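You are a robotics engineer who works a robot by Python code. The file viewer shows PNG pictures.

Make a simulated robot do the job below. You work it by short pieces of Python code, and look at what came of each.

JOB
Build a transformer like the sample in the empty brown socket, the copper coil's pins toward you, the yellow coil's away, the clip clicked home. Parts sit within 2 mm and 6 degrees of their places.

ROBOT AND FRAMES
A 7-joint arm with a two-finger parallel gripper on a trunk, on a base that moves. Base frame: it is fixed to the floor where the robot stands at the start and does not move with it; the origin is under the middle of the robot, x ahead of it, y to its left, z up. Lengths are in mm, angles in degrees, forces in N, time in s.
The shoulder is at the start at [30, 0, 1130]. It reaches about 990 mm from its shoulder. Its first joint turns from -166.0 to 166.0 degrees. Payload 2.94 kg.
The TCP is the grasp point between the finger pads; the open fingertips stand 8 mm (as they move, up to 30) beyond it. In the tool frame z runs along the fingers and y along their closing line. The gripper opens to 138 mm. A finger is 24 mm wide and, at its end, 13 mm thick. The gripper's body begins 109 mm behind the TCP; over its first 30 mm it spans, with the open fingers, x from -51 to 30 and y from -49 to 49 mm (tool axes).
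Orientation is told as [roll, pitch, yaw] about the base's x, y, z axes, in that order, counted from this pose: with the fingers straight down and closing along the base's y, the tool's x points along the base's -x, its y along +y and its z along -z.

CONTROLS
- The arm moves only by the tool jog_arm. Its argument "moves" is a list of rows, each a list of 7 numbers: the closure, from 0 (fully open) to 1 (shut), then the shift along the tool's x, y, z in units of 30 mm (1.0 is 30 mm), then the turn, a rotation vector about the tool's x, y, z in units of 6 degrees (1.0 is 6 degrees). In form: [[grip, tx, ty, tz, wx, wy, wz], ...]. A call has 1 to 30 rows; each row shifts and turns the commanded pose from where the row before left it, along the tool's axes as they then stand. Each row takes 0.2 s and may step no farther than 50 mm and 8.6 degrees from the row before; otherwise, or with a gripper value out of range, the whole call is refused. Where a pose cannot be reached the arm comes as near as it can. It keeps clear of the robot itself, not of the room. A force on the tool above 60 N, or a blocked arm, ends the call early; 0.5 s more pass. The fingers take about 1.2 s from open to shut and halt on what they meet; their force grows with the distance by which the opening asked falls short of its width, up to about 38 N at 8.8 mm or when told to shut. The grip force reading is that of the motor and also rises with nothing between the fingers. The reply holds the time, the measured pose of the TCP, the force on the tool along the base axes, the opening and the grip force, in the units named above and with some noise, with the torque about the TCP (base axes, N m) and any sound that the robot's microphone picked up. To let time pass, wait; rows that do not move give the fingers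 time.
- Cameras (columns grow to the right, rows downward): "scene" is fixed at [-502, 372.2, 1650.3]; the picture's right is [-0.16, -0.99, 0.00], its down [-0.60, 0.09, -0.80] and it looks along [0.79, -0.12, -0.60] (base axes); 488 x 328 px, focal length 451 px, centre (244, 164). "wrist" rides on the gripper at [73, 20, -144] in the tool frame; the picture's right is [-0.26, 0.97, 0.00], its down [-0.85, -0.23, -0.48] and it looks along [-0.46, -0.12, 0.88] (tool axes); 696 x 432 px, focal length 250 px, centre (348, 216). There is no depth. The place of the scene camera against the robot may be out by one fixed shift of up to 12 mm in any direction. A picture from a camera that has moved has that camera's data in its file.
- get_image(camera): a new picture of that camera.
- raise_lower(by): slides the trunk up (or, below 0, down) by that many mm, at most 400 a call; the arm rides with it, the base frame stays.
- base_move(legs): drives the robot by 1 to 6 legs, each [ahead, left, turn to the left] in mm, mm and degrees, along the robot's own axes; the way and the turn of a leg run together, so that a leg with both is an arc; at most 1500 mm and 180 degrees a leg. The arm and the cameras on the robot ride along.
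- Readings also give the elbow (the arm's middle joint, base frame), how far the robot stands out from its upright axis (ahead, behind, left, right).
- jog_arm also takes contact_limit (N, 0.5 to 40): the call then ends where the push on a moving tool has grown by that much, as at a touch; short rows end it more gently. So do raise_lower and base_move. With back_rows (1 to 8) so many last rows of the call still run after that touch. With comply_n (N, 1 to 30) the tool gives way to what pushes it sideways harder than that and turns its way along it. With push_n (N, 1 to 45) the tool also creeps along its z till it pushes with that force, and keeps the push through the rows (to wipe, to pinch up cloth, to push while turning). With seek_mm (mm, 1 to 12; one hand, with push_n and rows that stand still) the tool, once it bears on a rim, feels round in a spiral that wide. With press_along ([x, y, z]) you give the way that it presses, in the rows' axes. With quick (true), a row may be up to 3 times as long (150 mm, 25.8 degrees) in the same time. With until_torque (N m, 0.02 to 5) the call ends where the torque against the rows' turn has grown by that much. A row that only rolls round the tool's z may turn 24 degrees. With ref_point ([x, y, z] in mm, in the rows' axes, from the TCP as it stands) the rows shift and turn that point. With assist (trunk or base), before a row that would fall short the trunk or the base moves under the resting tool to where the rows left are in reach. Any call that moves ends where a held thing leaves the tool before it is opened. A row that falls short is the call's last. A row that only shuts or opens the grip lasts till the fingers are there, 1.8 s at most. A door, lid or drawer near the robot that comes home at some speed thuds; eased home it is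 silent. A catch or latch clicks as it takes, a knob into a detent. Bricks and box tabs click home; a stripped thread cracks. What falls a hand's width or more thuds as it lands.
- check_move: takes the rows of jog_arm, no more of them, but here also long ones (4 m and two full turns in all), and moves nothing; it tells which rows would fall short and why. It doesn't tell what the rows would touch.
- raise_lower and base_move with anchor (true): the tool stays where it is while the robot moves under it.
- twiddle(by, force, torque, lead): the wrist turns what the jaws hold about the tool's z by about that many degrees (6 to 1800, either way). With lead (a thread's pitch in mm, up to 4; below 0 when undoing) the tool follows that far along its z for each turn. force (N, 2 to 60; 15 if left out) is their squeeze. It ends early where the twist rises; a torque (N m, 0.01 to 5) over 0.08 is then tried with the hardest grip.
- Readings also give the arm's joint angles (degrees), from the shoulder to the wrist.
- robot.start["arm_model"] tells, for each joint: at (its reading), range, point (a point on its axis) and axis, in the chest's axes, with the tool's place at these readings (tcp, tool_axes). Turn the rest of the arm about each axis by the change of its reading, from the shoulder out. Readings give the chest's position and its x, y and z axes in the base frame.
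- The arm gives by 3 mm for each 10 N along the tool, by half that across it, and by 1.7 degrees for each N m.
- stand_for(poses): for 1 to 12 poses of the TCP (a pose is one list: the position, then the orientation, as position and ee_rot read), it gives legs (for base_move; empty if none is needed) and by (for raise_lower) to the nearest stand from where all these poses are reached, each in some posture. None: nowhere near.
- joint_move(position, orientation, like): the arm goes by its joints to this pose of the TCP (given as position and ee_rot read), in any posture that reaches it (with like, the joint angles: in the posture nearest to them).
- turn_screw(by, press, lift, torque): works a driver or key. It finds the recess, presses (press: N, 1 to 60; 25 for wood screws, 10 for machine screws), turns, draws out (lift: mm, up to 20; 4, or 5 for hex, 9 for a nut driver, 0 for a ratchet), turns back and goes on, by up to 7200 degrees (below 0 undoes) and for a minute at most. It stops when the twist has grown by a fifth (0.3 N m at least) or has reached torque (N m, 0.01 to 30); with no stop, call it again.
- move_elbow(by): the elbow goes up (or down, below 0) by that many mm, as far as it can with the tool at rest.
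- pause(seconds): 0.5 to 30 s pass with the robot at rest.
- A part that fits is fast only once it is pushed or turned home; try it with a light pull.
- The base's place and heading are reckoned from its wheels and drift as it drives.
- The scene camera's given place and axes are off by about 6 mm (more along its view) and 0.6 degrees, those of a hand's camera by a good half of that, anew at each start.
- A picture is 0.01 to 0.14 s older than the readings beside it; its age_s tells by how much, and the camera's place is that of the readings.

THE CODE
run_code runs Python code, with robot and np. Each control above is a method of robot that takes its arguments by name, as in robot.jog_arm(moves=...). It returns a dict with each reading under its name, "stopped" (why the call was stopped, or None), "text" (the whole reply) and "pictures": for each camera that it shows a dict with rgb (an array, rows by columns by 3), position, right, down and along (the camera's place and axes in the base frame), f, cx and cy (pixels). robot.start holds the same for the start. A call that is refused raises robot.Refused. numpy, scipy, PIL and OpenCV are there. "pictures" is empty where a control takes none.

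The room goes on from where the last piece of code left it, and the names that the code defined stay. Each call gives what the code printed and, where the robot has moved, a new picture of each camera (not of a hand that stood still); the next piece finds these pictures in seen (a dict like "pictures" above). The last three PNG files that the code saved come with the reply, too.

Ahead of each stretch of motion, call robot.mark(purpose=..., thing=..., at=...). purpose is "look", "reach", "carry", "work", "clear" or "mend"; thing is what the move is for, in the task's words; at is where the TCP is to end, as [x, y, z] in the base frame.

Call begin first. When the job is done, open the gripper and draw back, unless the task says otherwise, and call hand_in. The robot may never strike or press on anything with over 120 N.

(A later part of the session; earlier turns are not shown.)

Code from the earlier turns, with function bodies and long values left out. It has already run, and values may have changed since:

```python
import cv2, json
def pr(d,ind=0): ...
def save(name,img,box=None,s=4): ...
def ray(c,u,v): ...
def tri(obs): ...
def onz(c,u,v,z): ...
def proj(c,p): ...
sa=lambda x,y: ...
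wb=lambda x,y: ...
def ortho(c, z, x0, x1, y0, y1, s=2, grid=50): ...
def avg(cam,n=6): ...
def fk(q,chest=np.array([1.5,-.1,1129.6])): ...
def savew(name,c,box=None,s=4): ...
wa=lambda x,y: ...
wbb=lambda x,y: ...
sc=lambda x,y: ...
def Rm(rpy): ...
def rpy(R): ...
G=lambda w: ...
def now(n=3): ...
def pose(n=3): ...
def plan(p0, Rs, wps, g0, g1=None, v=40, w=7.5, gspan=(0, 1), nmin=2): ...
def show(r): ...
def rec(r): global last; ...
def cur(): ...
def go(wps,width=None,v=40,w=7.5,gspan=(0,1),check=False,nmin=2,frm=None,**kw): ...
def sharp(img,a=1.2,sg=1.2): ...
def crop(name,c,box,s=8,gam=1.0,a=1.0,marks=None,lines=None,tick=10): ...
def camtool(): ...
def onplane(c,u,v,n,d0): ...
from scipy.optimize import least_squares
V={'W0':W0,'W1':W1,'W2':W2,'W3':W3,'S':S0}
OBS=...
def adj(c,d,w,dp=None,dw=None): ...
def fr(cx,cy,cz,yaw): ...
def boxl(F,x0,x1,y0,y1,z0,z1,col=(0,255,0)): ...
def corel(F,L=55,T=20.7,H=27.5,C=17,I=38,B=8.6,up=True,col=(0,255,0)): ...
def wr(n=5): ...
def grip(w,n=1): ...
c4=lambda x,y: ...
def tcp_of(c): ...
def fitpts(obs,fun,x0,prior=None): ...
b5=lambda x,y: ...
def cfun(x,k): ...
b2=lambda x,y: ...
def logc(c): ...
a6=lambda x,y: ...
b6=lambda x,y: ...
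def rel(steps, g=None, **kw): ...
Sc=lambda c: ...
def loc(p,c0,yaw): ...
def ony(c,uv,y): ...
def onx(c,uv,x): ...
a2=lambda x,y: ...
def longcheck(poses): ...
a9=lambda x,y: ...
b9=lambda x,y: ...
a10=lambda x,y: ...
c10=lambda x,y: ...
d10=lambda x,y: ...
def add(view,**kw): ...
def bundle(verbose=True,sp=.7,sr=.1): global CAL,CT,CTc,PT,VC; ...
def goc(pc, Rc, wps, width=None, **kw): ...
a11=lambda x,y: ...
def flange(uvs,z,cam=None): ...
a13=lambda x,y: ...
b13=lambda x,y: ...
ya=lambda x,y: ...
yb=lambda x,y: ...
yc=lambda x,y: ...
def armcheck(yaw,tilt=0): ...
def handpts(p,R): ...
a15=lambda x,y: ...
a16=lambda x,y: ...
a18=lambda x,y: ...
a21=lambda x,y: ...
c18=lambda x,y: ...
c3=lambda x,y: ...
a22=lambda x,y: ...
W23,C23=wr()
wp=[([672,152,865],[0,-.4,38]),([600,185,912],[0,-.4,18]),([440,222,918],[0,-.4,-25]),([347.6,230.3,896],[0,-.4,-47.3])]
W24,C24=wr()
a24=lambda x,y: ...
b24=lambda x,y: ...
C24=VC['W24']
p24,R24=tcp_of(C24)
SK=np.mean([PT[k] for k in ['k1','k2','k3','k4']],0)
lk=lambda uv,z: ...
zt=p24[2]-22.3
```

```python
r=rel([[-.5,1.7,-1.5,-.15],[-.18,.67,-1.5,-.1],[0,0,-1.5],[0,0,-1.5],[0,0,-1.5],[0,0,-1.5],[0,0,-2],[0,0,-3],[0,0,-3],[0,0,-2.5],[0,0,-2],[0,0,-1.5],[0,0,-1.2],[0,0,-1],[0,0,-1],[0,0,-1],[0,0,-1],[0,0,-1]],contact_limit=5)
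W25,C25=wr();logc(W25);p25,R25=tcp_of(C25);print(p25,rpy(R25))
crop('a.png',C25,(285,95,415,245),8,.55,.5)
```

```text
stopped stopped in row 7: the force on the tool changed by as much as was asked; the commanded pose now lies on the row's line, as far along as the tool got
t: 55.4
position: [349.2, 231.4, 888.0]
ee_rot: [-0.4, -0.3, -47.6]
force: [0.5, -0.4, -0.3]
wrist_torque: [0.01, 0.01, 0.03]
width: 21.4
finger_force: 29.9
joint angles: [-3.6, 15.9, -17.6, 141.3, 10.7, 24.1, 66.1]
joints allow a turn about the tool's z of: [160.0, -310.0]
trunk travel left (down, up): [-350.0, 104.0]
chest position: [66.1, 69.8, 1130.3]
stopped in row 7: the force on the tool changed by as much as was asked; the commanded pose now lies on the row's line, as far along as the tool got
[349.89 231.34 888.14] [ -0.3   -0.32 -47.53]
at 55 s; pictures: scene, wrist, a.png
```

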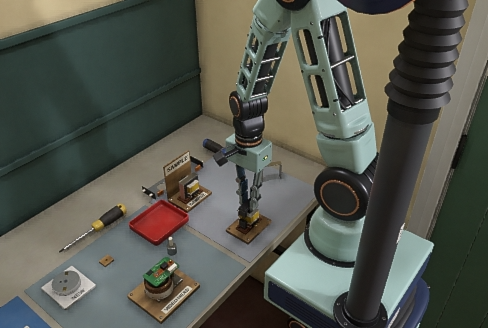

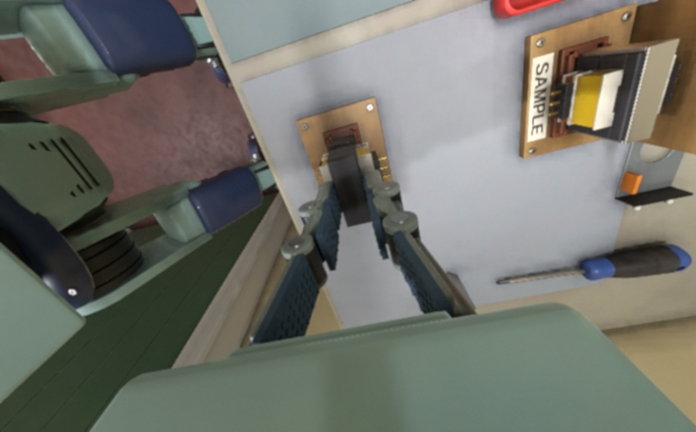

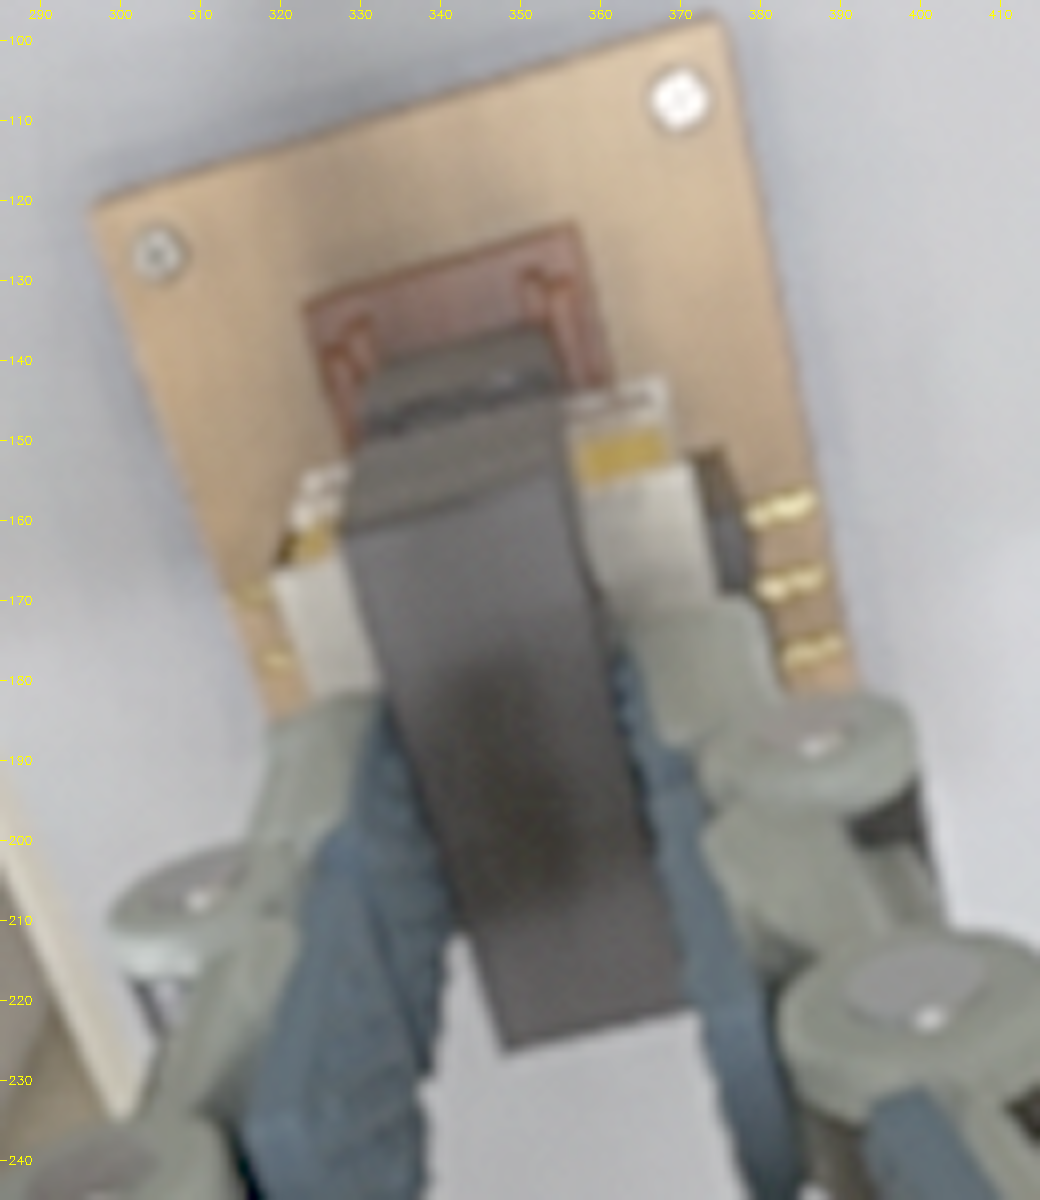

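```python
r=robot.pause(seconds=0.8);rec(r);show(r)
def register(c,obs,sp=1.5,sr=.12):
    def res(e):
        cc=adj(c,*CAL,e[:3],e[3:]);return np.r_[np.concatenate([(proj(cc,PT[k])-uv)/.3 for k,uv in obs.items()]),e[:3]/sp,e[3:]/sr]
    s=least_squares(res,np.zeros(6),loss='soft_l1');print('reg',s.x,np.round(s.fun[:2*len(obs)]*.3,1));return adj(c,*CAL,s.x[:3],s.x[3:])
def track(cprev,cnew,vname,keys,h=7):
    # carry marked points from an earlier view into a new one by local alignment
    out={};g0=cv2.cvtColor(cprev['rgb'],cv2.COLOR_RGB2GRAY).astype('f');g1=cv2.cvtColor(cnew['rgb'],cv2.COLOR_RGB2GRAY).astype('f')
    for k in keys:
        uv0=np.array(OBS[k][vname]);pr=proj(adj(cnew,*CAL),PT[k]);S=4
        def patch(g,c,hh): return cv2.warpAffine(g,np.array([[1/S,0,c[0]-.5-hh],[0,1/S,c[1]-.5-hh]]),(2*hh*S+1,2*hh*S+1),flags=cv2.INTER_CUBIC|cv2.WARP_INVERSE_MAP)
        m=cv2.matchTemplate(patch(g1,pr,h+4),patch(g0,uv0,h),cv2.TM_CCOEFF_NORMED);_,q,_,l=cv2.minMaxLoc(m)
        if q>.8: out[k]=pr+np.array(l)/S-4
    return out
o=track(W24,W25,'W24',['k3','k4','b3','b4','m1','m2','m4','y1','y2'],5);print(o)
C25=register(W25,o);p25,R25=tcp_of(C25);print(p25,rpy(R25))
lk=lambda uv,z:loc(onz(C25,*uv,z),SK,-47.3)
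zt=p25[2]-22.3
print('upper top',lk(a24(502,1055),zt),lk(a24(340,535),zt),lk(a24(573,470),zt),'bottom',lk(a24(358,459),zt-27.5),lk(a24(562,398),zt-27.5))
print('yellow top',lk(a24(270,571),841.3),lk(a24(692,459),841.3))
crop('a.png',C25,(312,122,392,182),14,.5,.7)
```

```text
stopped None
t: 56.2
position: [349.2, 231.4, 888.1]
ee_rot: [-0.4, -0.3, -47.6]
force: [-0.4, 0.1, -1.3]
mean force: [-0.16, -0.27, -1.02]
wrist_torque: [0.01, 0.0, 0.0]
width: 21.4
finger_force: 29.8
joint angles: [-3.6, 15.9, -17.6, 141.2, 10.7, 24.1, 66.1]
trunk travel left (down, up): [-350.0, 104.0]
chest position: [66.0, 69.7, 1130.3]
{'k4': array([369.81, 107.36]), 'b3': array([322.56, 132.74]), 'b4': array([357.27, 122.33]), 'm1': array([540.73,  42.42]), 'm2': array([626.43,  16.74]), 'm4': array([532.04, 150.4 ]), 'y1': array([592.41, 130.8 ]), 'y2': array([602.98,  75.02])}
reg [-1.59 -0.28  1.25 -0.03 -0.02 -0.02] [ 0.1 -0.  -0.2 -0.2 -0.1  0.1  0.2  0.1 -0.  -0.   0.1  0.2  0.2 -0.2
 -0.4  0. ]
[348.34 230.97 889.44] [ -0.31  -0.36 -47.55]
upper top [ 26.57  -9.07 867.14] [-27.53  -8.38 867.14] [-27.6   12.29 867.14] bottom [-26.88  -8.91 839.64] [-27.24  11.84 839.64]
yellow top [-18.93 -20.54 841.3 ] [-18.59  22.57 841.3 ]
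at 56 s; pictures: scene, wrist, a.png
```

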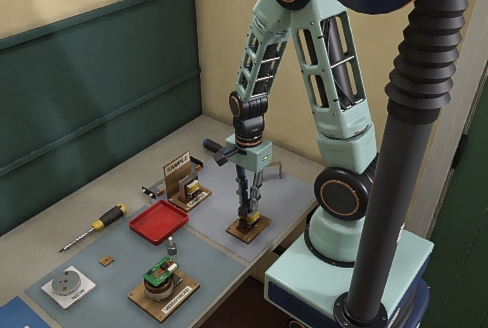

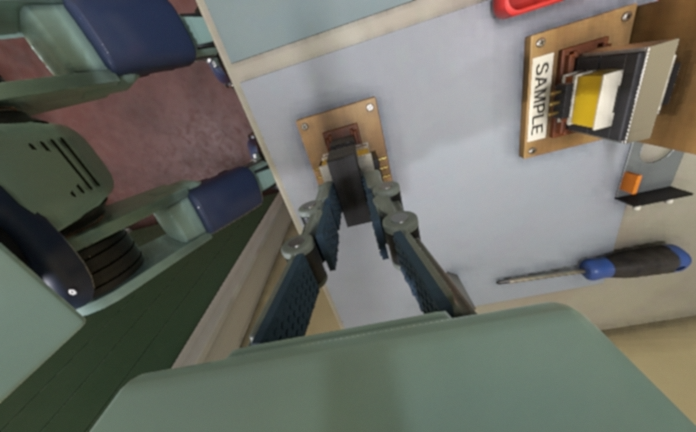

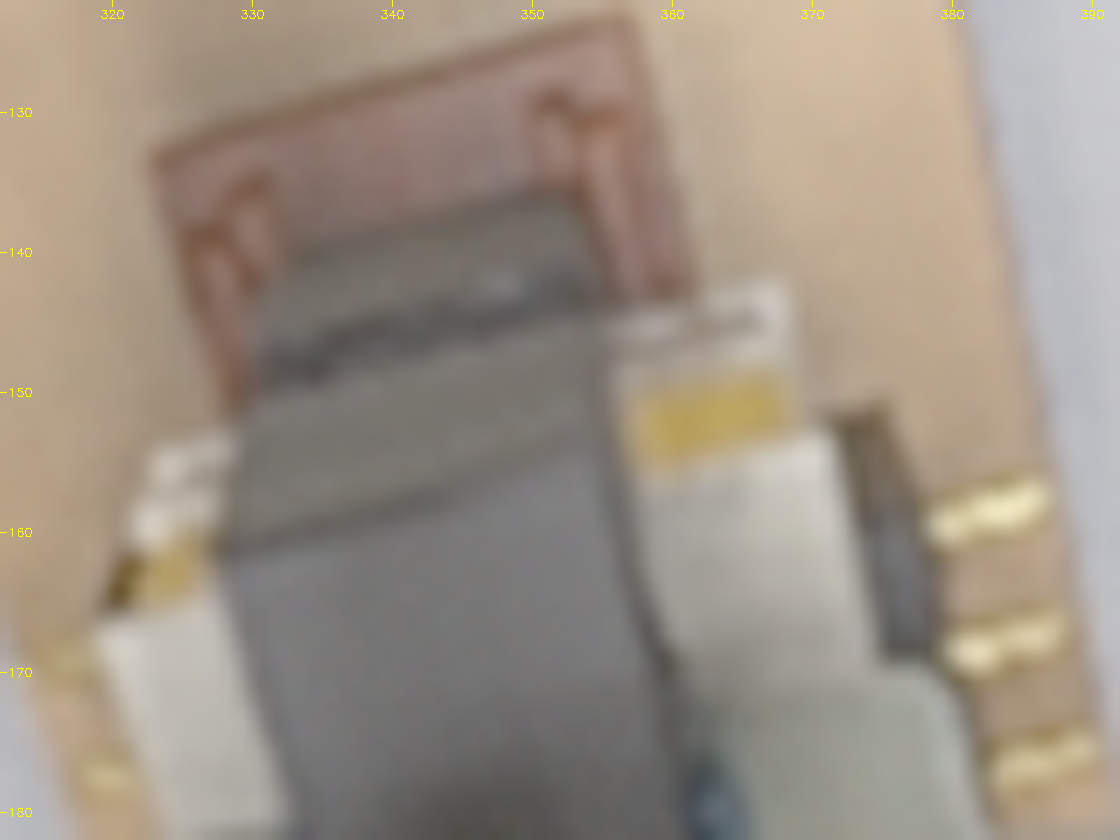

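```python
r=rel([[-.45,-.45,-.3,.2],[0,0,-1],[0,0,-1.5],[0,0,-2],[0,0,-2.5],[0,0,-2.5],[0,0,-2],[0,0,-1.5],[0,0,-1.2],[0,0,-1],[0,0,-1],[0,0,-1],[0,0,-1],[0,0,-1],[0,0,-1]],contact_limit=6)
W26,C26=wr();logc(W26)
o=track(W24,W26,'W24',['k3','k4','b3','b4','m1','m2','m4','y1','y2'],5);print(list(o))
C26=register(W26,o);p26,R26=tcp_of(C26);print(p26,rpy(R26))
crop('a.png',C26,(285,95,415,245),8,.55,.5)
```

```text
stopped stopped in row 15: the force on the tool changed by as much as was asked; the commanded pose now lies on the row's line, as far along as the tool got
t: 59.6
position: [348.1, 231.3, 872.4]
ee_rot: [-0.2, -0.3, -47.5]
force: [0.0, 0.3, 0.4]
wrist_torque: [0.02, -0.03, 0.0]
width: 21.4
finger_force: 29.6
joint angles: [-2.0, 18.8, -15.8, 141.5, 13.0, 21.0, 64.1]
joints allow a turn about the tool's z of: [160.0, -310.0]
trunk travel left (down, up): [-350.0, 104.0]
chest position: [66.0, 69.8, 1130.3]
stopped in row 15: the force on the tool changed by as much as was asked; the commanded pose now lies on the row's line, as far along as the tool got
['k4', 'b3', 'b4', 'm1', 'm2', 'm4', 'y1', 'y2']
reg [-0.3   0.66  1.1   0.01 -0.09  0.04] [-0.1  0.1 -0.1 -0.1 -0.   0.   0.3  0.1  0.1  0.   0.2  0.1  0.  -0.3
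 -0.3 -0.1]
[348.15 231.08 873.52] [ -0.33  -0.37 -47.5 ]
at 60 s; pictures: scene, wrist, a.png
```

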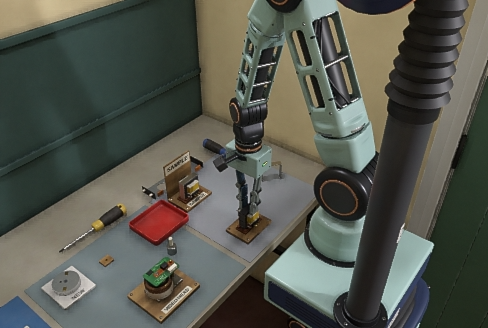

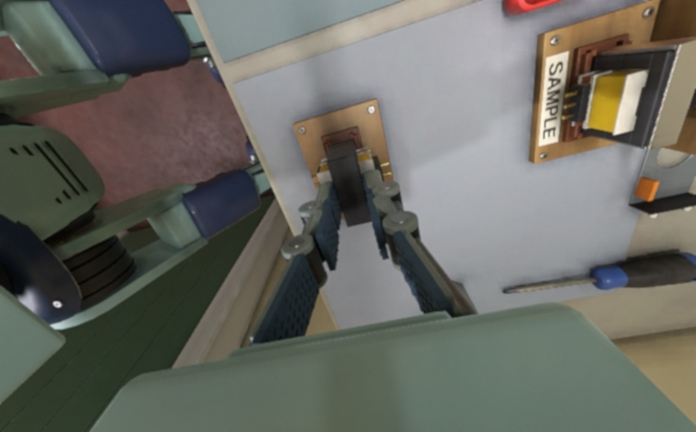

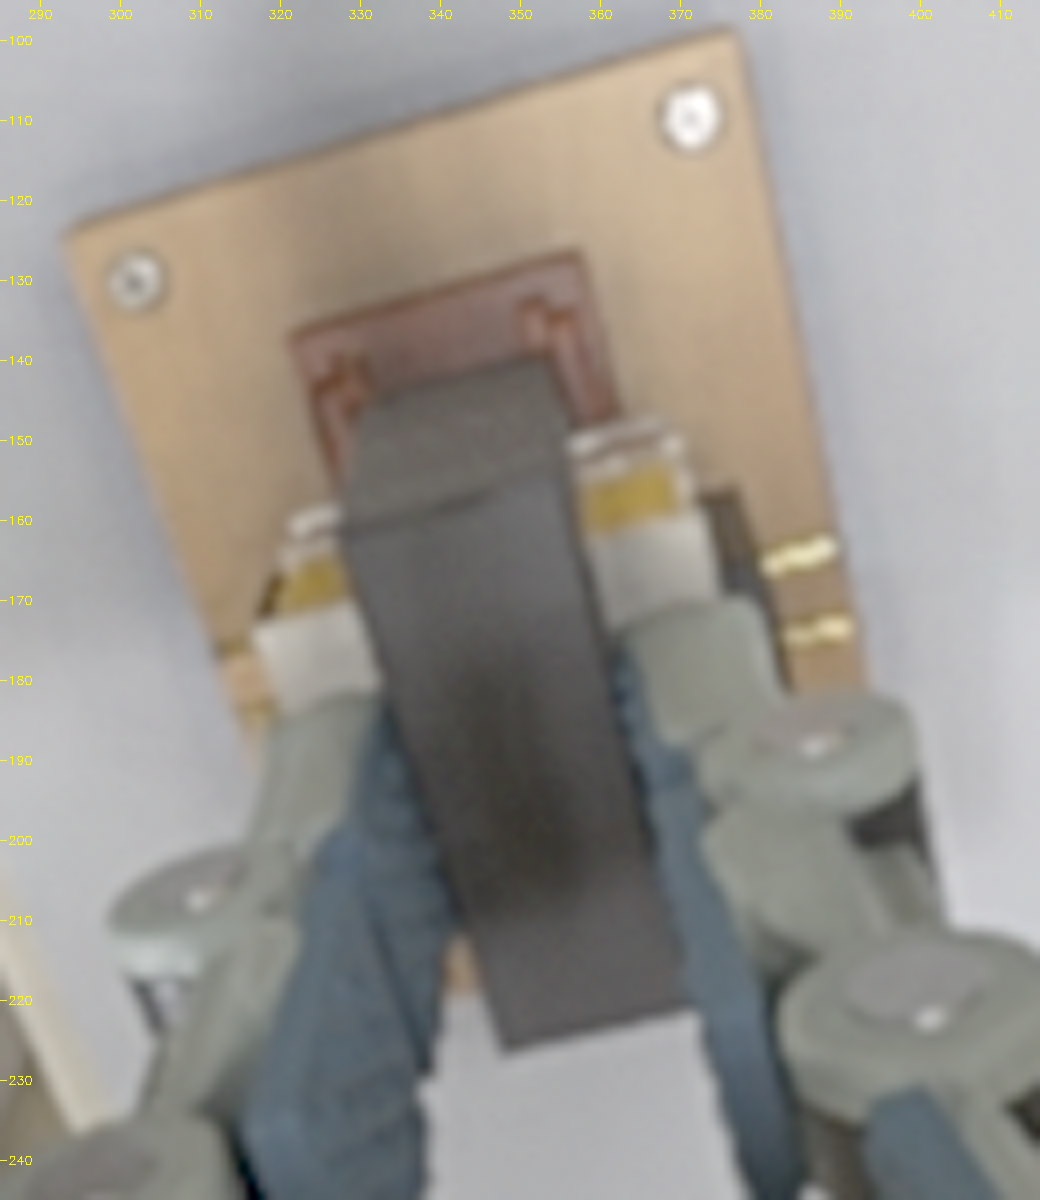

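```python
robot.mark(purpose="clear",thing="upper E core",at=[348,231,895])
r=grip(32)
W27,C27=wr()
CLc=np.mean([PT[k] for k in ['cl1','cl2','cl3','cl4']],0);d=PT['cl1']+PT['cl3']-PT['cl2']-PT['cl4'];cyaw=np.degrees(np.arctan2(d[1],d[0]))-90;print(CLc,cyaw)
wp=[([350,230,896],[0,0,-46]),([450,175,908],[0,0,-20]),([CLc[0],CLc[1],884],[0,0,cyaw])]
go(wp,check=True)
robot.mark(purpose="reach",thing="clip",at=[float(CLc[0]),float(CLc[1]),851])
r=go(wp,74,gspan=(.25,.85),v=35)
W28,C28=wr();logc(W28);p28,R28=tcp_of(C28);print(p28,rpy(R28))
crop('a.png',C28,(275,115,425,235),8,.7,.6)
crop('b.png',C27,(285,95,415,245),7,.55,.5)
```

```text
stopped None
t: 60.2
position: [347.9, 231.1, 872.8]
ee_rot: [-0.3, -0.4, -47.1]
force: [-0.1, -0.4, 0.9]
mean force: [-0.19, 0.03, 0.65]
wrist_torque: [0.01, -0.01, 0.0]
width: 32.8
finger_force: 0.1
joint angles: [-2.0, 18.7, -15.8, 141.5, 12.8, 21.1, 63.8]
joints allow a turn about the tool's z of: [160.0, -310.0]
trunk travel left (down, up): [-350.0, 104.0]
chest position: [66.0, 69.7, 1130.3]
[539.11 128.46 836.84] 3.691902824120703
10 every row is in reach
stopped None
t: 62.6
position: [540.3, 127.8, 884.2]
ee_rot: [-0.1, 0.1, 3.5]
force: [0.9, -0.7, -0.1]
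wrist_torque: [-0.03, -0.02, 0.01]
width: 74.2
finger_force: 0.1
joint angles: [30.6, 32.2, -7.6, 111.6, 6.8, 36.7, -4.4]
joints allow a turn about the tool's z of: [220.0, -220.0]
trunk travel left (down, up): [-350.0, 104.0]
chest position: [66.1, 69.7, 1130.3]
[538.61 128.06 883.84] [0.01 0.15 3.47]
at 63 s; pictures: scene, wrist, a.png, b.png
```

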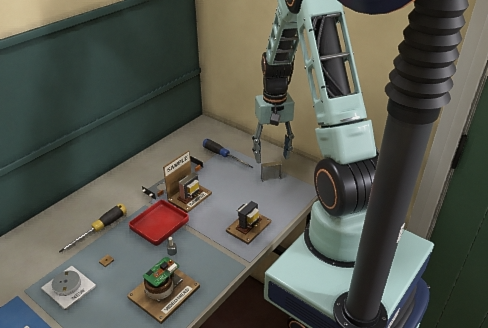

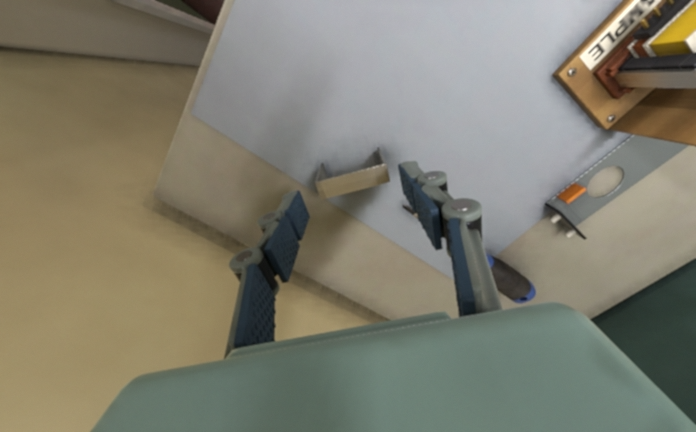

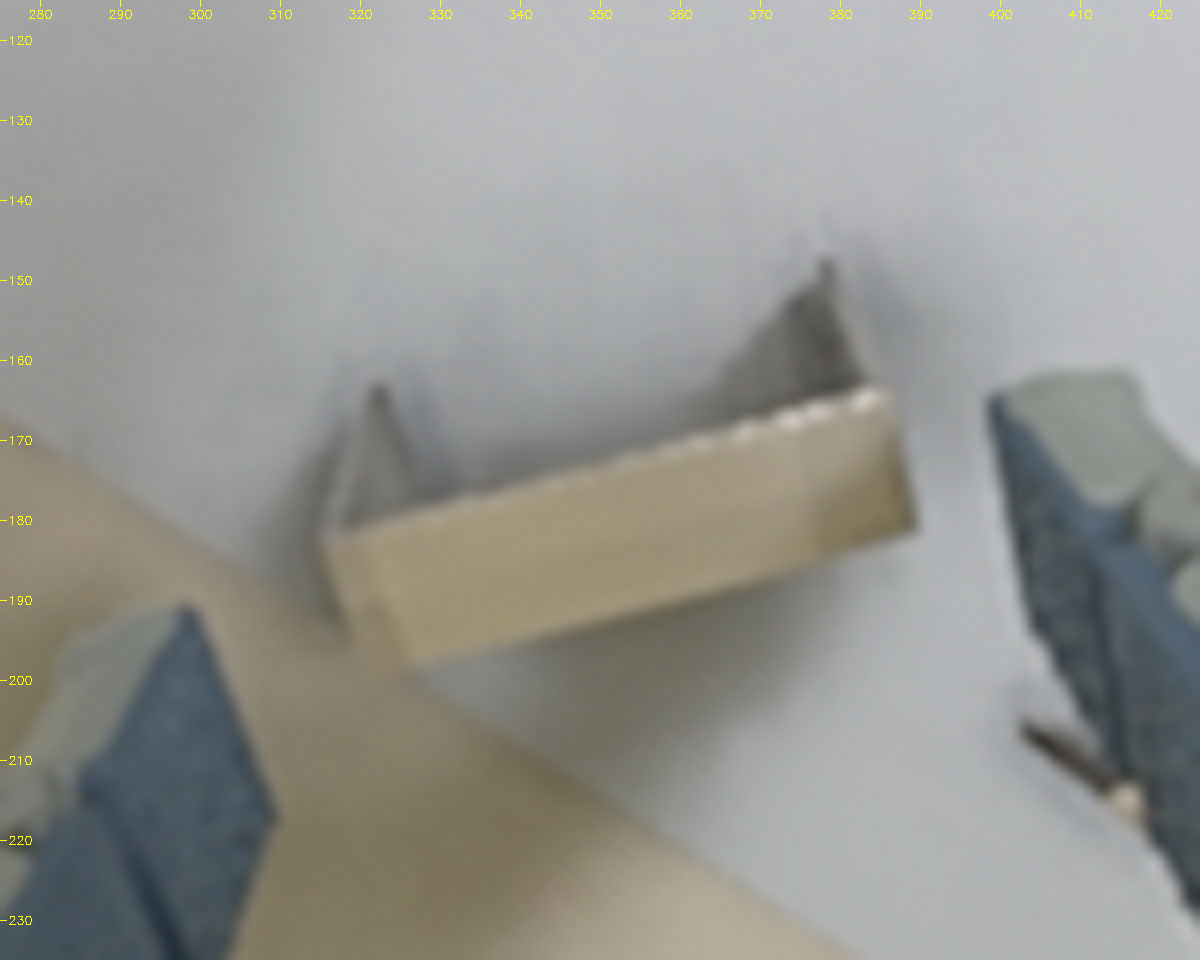

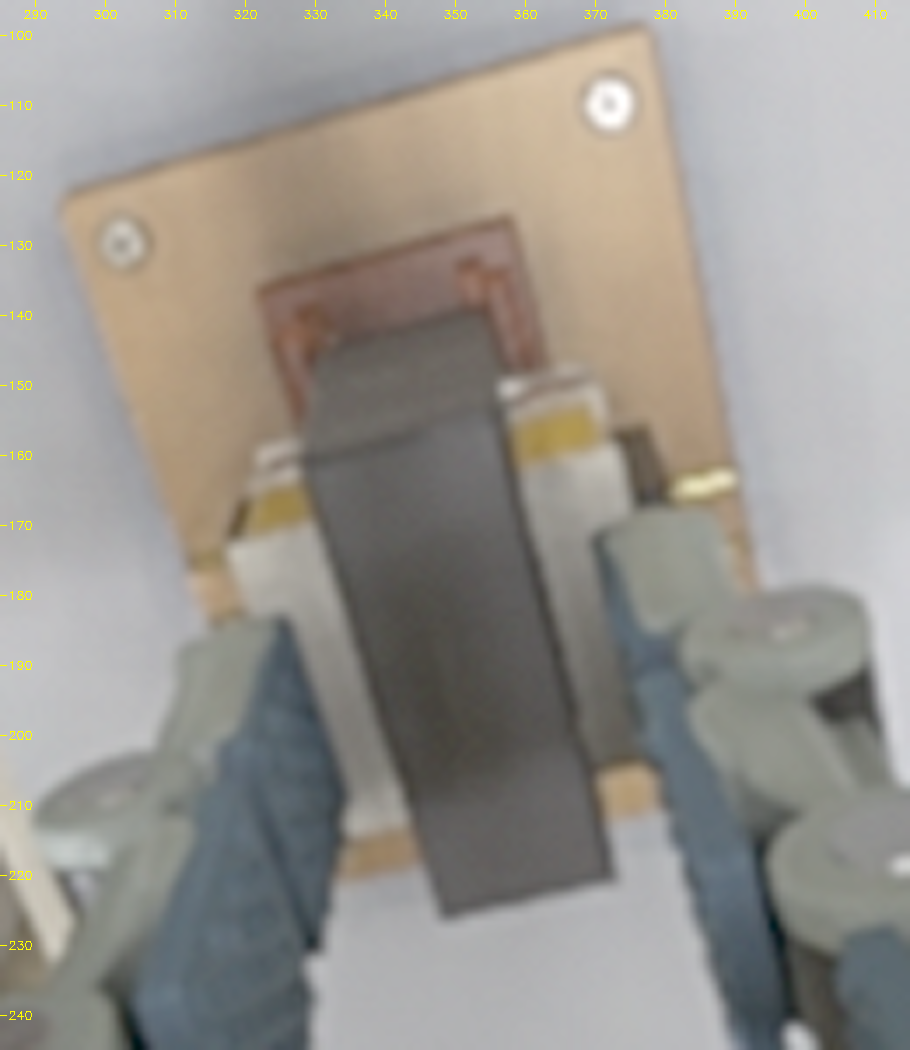

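```python
a28=lambda x,y:(275+x/8,115+y/8)
uc=[a28(320,534),a28(362,681),a28(920,527),a28(890,387)]
c=flange(uc,836.6,C28)
print('feet',onz(C28,*a28(378,381),781.5),onz(C28,*a28(827,256),781.5))
tg=np.array([c[0],c[1],851.0])
e=onz(C28,*uc[3],836.6)+onz(C28,*uc[2],836.6)-onz(C28,*uc[0],836.6)-onz(C28,*uc[1],836.6);cyaw=np.degrees(np.arctan2(e[1],e[0]))-90;print(tg,cyaw)
r=goc(p28,R28,[(tg,[0,0,cyaw])],70,v=14)
W29,C29=wr();logc(W29);p29,R29=tcp_of(C29);print(p29,rpy(R29))
crop('a.png',C29,(275,125,425,245),8,.7,.6)
```

```text
z 836.6 centre [538.35 129.   836.6 ] len 16.06 wid 59.95 ang 1.76 4.01
feet [532.49  99.94 781.5 ] [528.64 157.97 781.5 ]
[538.35 129.   851.  ] 4.00582597236081
stopped None
t: 64.2
position: [539.2, 129.8, 852.1]
ee_rot: [-0.1, 0.0, 3.8]
force: [-0.1, -0.6, -0.1]
wrist_torque: [0.02, 0.01, -0.02]
width: 69.7
finger_force: 0.0
joint angles: [31.0, 36.1, -6.9, 112.0, 7.4, 32.4, -5.1]
joints allow a turn about the tool's z of: [220.0, -220.0]
trunk travel left (down, up): [-350.0, 104.0]
chest position: [66.0, 69.7, 1130.3]
[537.76 129.16 850.43] [-0.06  0.1   3.91]
at 64 s; pictures: scene, wrist, a.png
```

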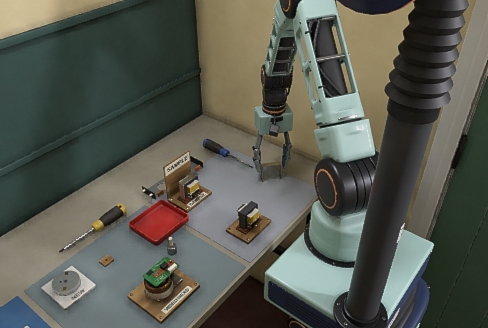

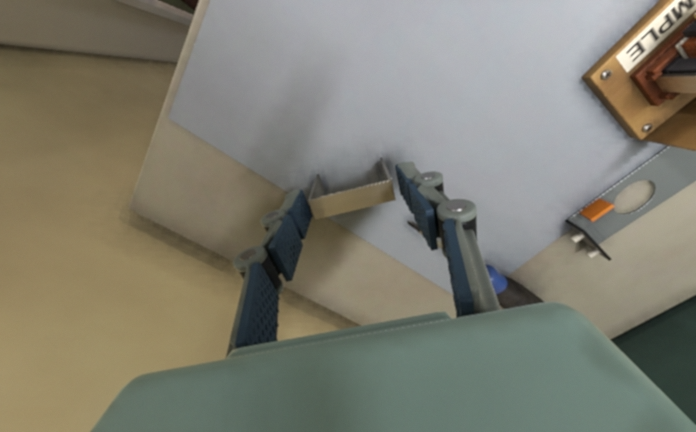

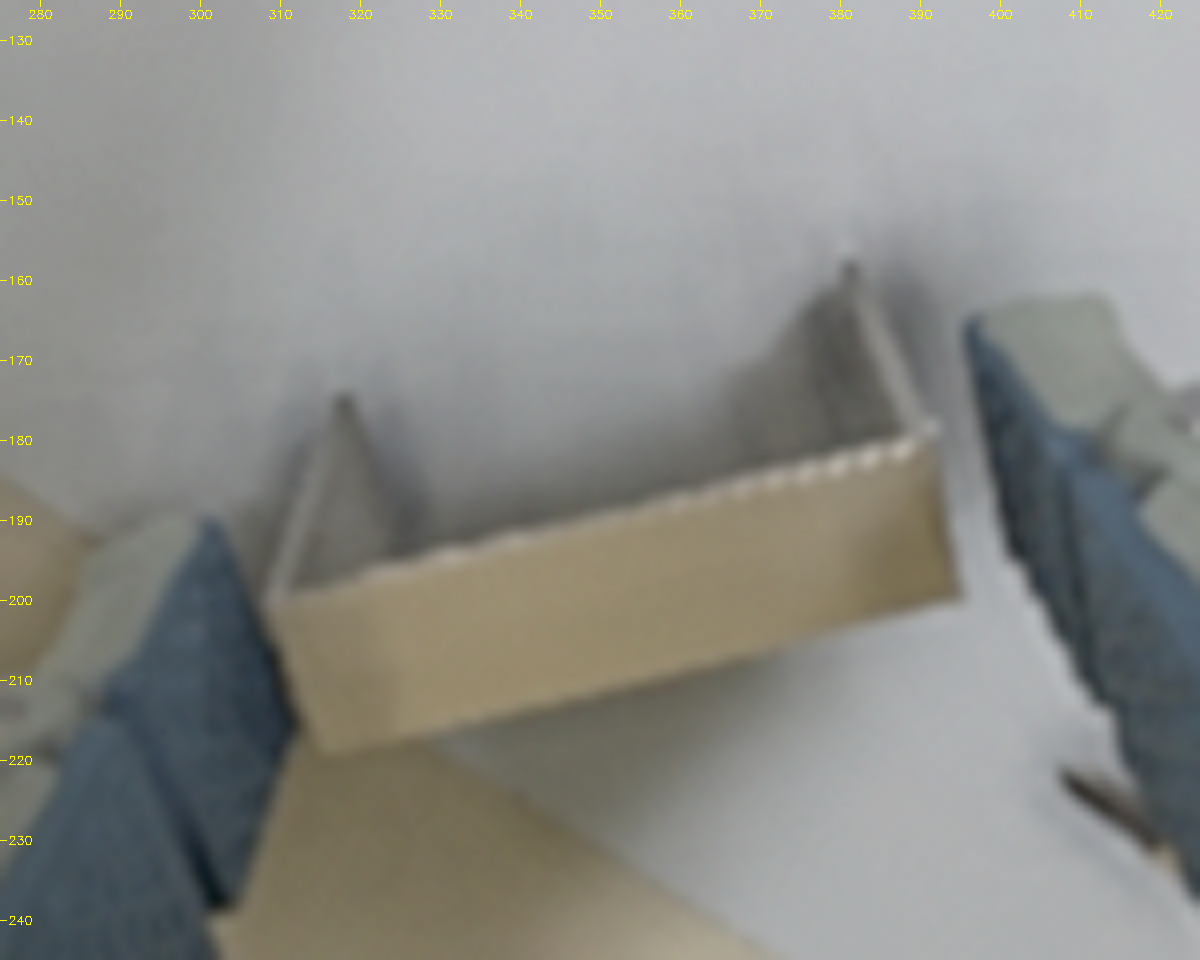

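```python
a29=lambda x,y:(275+x/8,125+y/8)
for z in (13,14.5,16): flange([a29(267,600),a29(322,757),a29(968,598),a29(938,432)],z)
print('feet',onz(CTc,*a29(344,391),69.5),onz(CTc,*a29(851,258),69.5))
r=grip(52.5)
W30,C30=wr()
crop('a.png',C30,(275,125,425,245),8,.7,.6)
```

```text
z 13 centre [-0.17  0.3  13.  ] len 16.05 wid 59.66 ang -178.65 -0.0
z 14.5 centre [-0.85  0.14 14.5 ] len 16.2 wid 60.22 ang -178.65 -0.0
z 16 centre [-1.53 -0.02 16.  ] len 16.35 wid 60.79 ang -178.65 -0.0
feet [  7.29 -28.69  69.5 ] [ 7.04 29.38 69.5 ]
stopped None
t: 65.3
position: [539.2, 129.7, 852.2]
ee_rot: [-0.1, 0.0, 3.8]
force: [0.2, -0.9, 0.4]
mean force: [-0.38, -0.02, 0.11]
wrist_torque: [0.01, 0.01, -0.01]
width: 60.1
finger_force: 22.8
joint angles: [31.0, 36.1, -6.9, 112.0, 7.4, 32.4, -5.1]
joints allow a turn about the tool's z of: [220.0, -220.0]
trunk travel left (down, up): [-350.0, 104.0]
chest position: [66.0, 69.7, 1130.3]
at 65 s; pictures: scene, wrist, a.png
```

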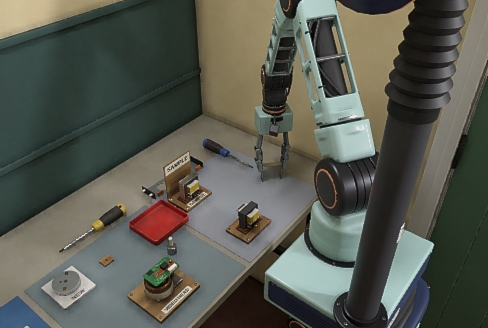

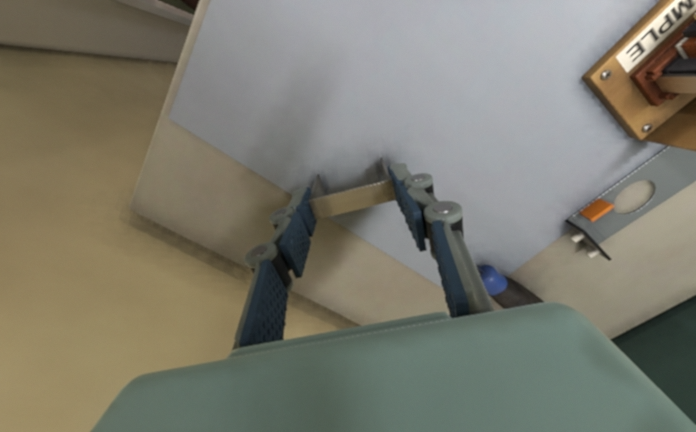

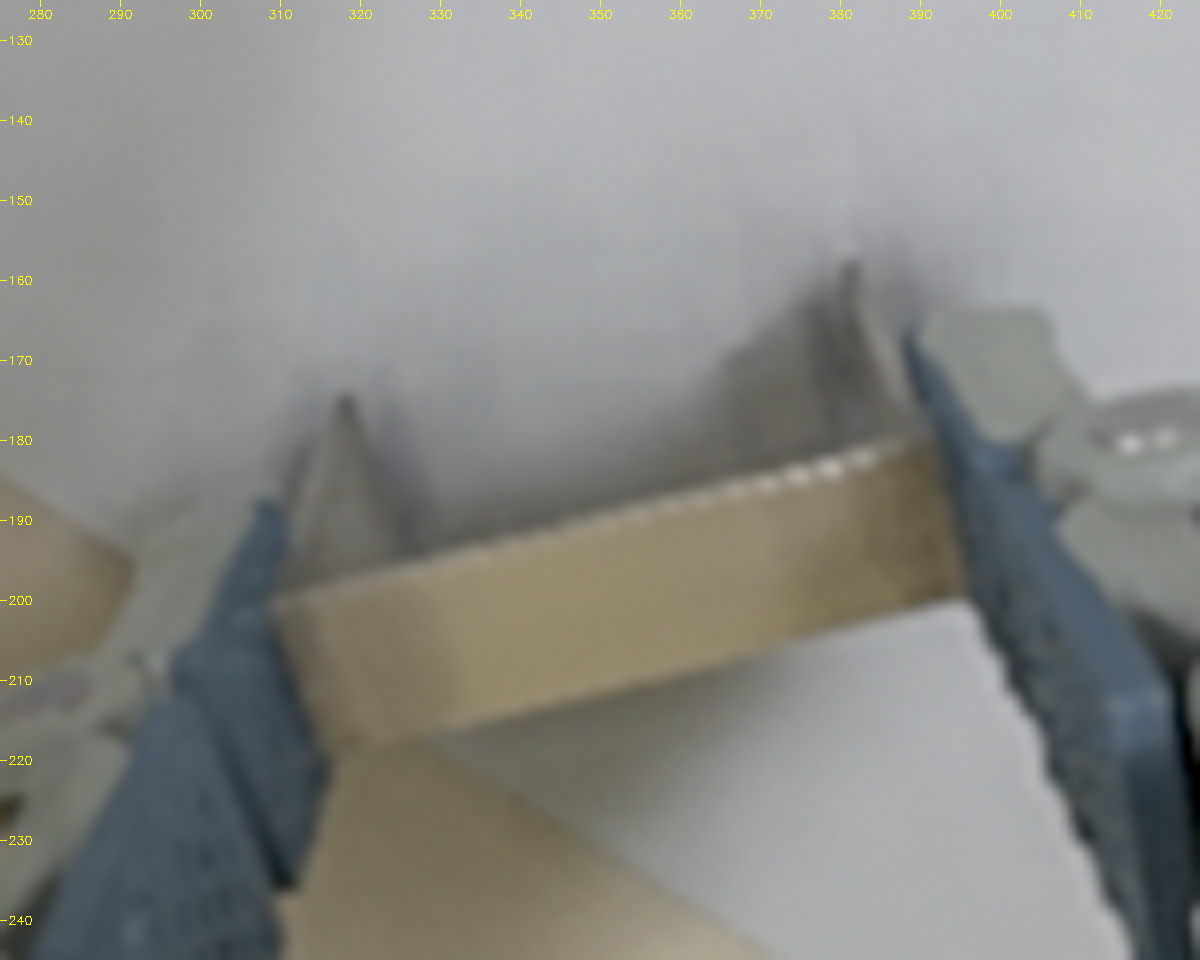

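```python
wp=[([535,132,885],[0,0,5]),([460,175,932],[0,0,20]),([347.3,230.2,926],[0,0,42.7])]
go(wp,check=True)
robot.mark(purpose="carry",thing="clip",at=[347.3,230.2,868])
r=go(wp,47,v=32)
W31,C31=wr();logc(W31);p31,R31=tcp_of(C31);print(p31,rpy(R31))
crop('a.png',C31,(285,105,415,235),9,.6,.6)
```

```text
9 every row is in reach
stopped None
t: 67.9
position: [345.2, 230.5, 924.3]
ee_rot: [-0.1, -0.4, 43.1]
force: [-0.5, -0.9, 0.0]
wrist_torque: [0.04, 0.04, 0.01]
width: 60.1
finger_force: 37.7
joint angles: [17.0, 8.2, 3.8, 141.3, -1.2, 30.1, -13.6]
joints allow a turn about the tool's z of: [250.0, -220.0]
trunk travel left (down, up): [-350.0, 104.0]
chest position: [65.9, 69.7, 1130.3]
[345.13 229.62 925.41] [-0.05 -0.36 43.05]
at 68 s; pictures: scene, wrist, a.png
```

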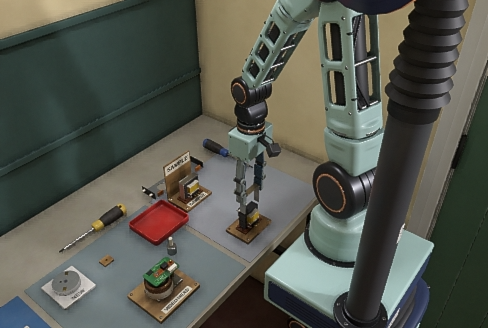

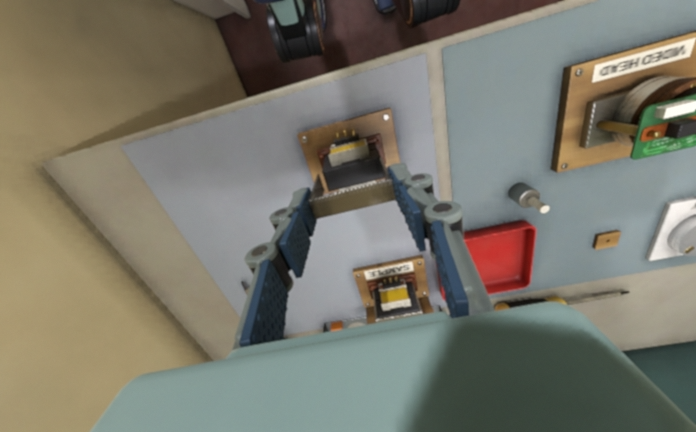

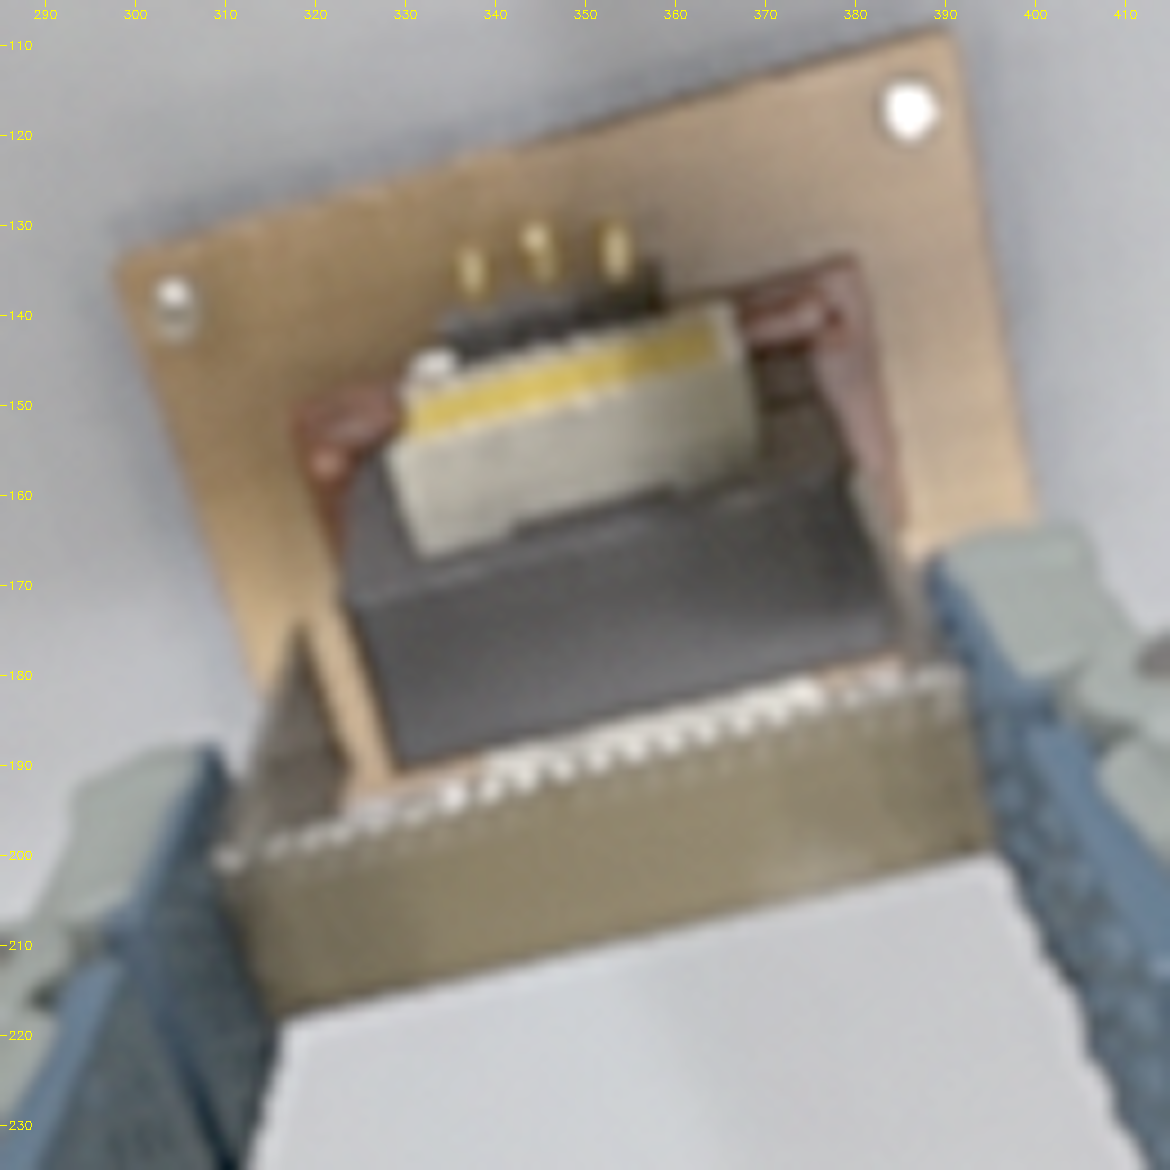

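```python
a31=lambda x,y:(285+x/9,105+y/9)
crop('b.png',C31,(345,250,440,325),11,.7,.6)
o={'k2':a31(175,310),'k3':a31(909,110),'b3':a31(861,251),'b2':a31(289,405)}
C31=register(W31,o,1.2);p31,R31=tcp_of(C31);print(p31,rpy(R31))
lk=lambda uv,z:loc(onz(C31,*uv,z),SK,-47.3)
print('core top',lk(a31(345,608),851.2),lk(a31(392,775),851.2),lk(a31(848,478),851.2),lk(a31(888,655),851.2))
print('feet',lk(a29(347,391),p31[2]-69.7),lk(a29(851,258),p31[2]-69.7), lk(a31(301,620),p31[2]-69.7))
print('clip top',[lk(a29(*q),p31[2]-14.3) for q in [(270,600),(325,755),(968,598),(938,432)]])
crop('a.png',C31,(308,145,398,205),13,.5,.7)
```

```text
reg [ 0.77 -1.43 -0.17 -0.05 -0.03 -0.01] [ 0.4 -0.3 -0.2 -0.6  0.   0.6 -0.2  0.4]
[345.98 228.06 925.24] [-0.1  -0.35 43.05]
core top [ 25.62  -7.73 851.2 ] [ 26.43  11.14 851.2 ] [-26.55  -7.67 851.2 ] [-26.83  11.52 851.2 ]
feet [ 29.48  -9.05 855.54] [-28.31  -9.28 855.54] [ 29.43  -9.02 855.54]
clip top [array([ 30.4 ,  -9.61, 910.94]), array([ 30.74,   6.64, 910.94]), array([-29.21,   6.13, 910.94]), array([-29.38,  -9.87, 910.94])]
at 68 s; pictures: b.png, a.png
```

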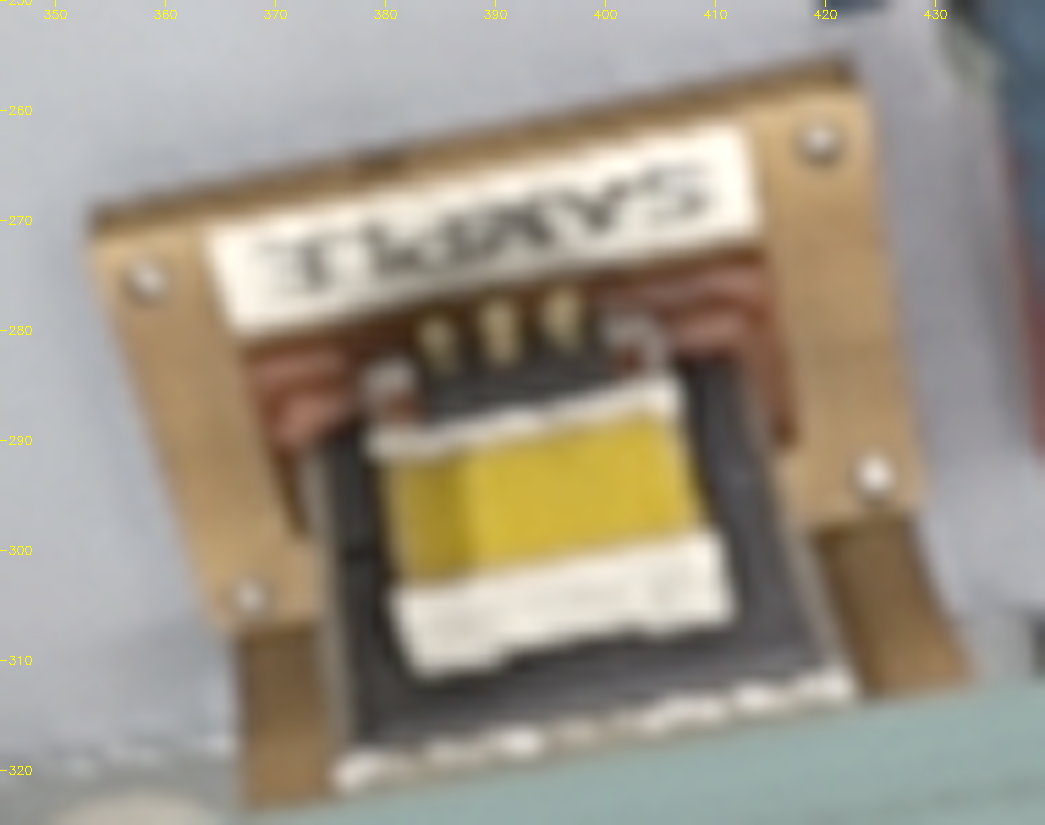

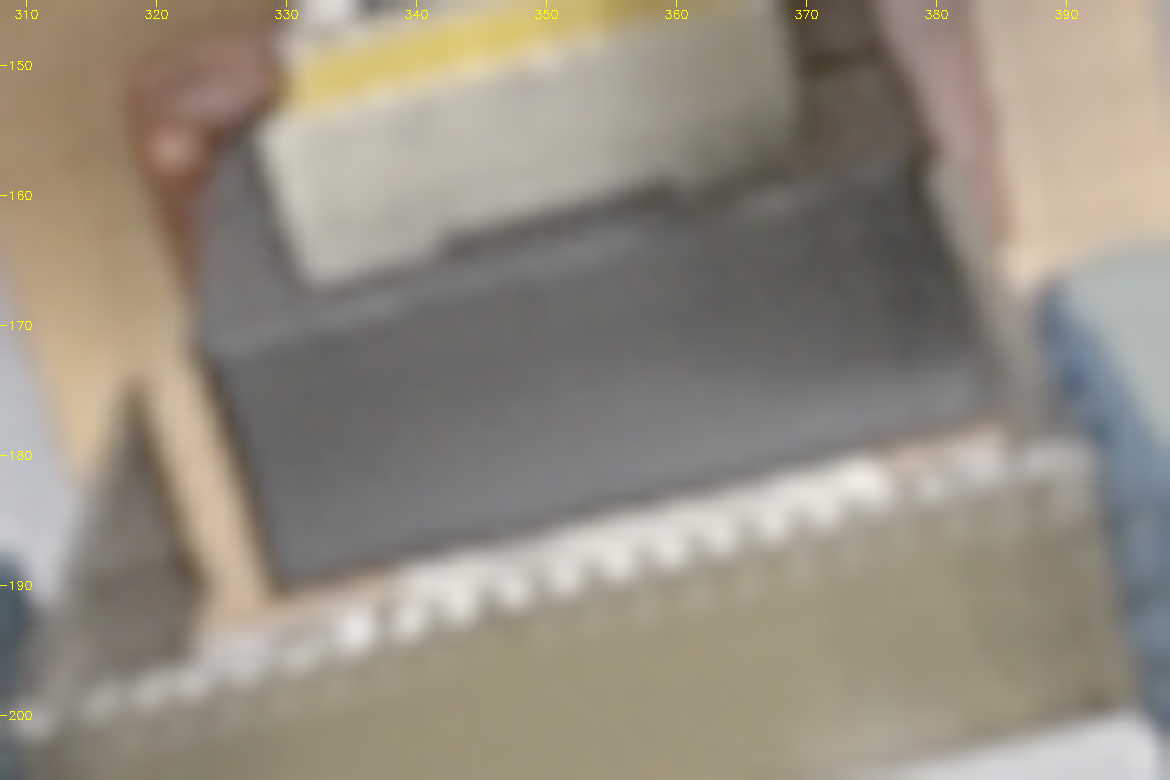

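```python
b31=lambda x,y:(345+x/11,250+y/11)
o.update(m1=b31(821,140),m2=b31(875,473),m3=b31(250,598),m4=b31(146,279))
C31=register(W31,o,1.2);p31,R31=tcp_of(C31);print(p31,rpy(R31))
lk=lambda uv,z:loc(onz(C31,*uv,z),SK,-47.3)
c31=lambda x,y:(308+x/13,145+y/13)
print('core top',lk(c31(194,355),851.2),lk(c31(270,603),851.2),lk(c31(925,172),851.2),lk(c31(975,420),851.2))
print('feet',lk(a29(347,391),p31[2]-69.7),lk(a29(851,258),p31[2]-69.7))
print('clip top',[lk(a29(*q),p31[2]-14.3) for q in [(270,600),(325,755),(968,598),(938,432)]])
print('post',lk(c31(173,150),802),'yellow',lk(c31(255,130),841.3),lk(a31(745,345),841.3))
Fk=fr(SK[0],SK[1],796.5,-47.3)
crop('a.png',C31,(308,130,398,205),13,.5,.7,lines=boxl(fr(*Fk([-.5,1,0]),-47.6),-27.55,27.55,-10.35,10.35,0,55)+boxl(Fk,-35.4,35.4,-16.6,16.6,0,0,(0,255,255)))
```

```text
reg [ 0.99 -1.42 -0.45 -0.03  0.01 -0.03] [ 0.3 -0.3 -0.2 -0.7  0.   0.5 -0.3  0.4 -0.   0.2 -0.1  0.2 -0.  -0.4
  0.2 -0.1]
[346.13 228.09 924.93] [-0.07 -0.33 43.02]
core top [ 25.87  -8.06 851.2 ] [ 26.29  11.42 851.2 ] [-26.43  -7.55 851.2 ] [-26.27  10.91 851.2 ]
feet [ 29.51  -8.96 855.23] [-28.28  -9.15 855.23]
clip top [array([ 30.46,  -9.51, 910.63]), array([ 30.81,   6.74, 910.63]), array([-29.14,   6.27, 910.63]), array([-29.31,  -9.72, 910.63])]
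post [ 31.49 -10.36 802.  ] yellow [ 18.47 -19.78 841.3 ] [-19.71 -20.53 841.3 ]
at 68 s; pictures: a.png
```

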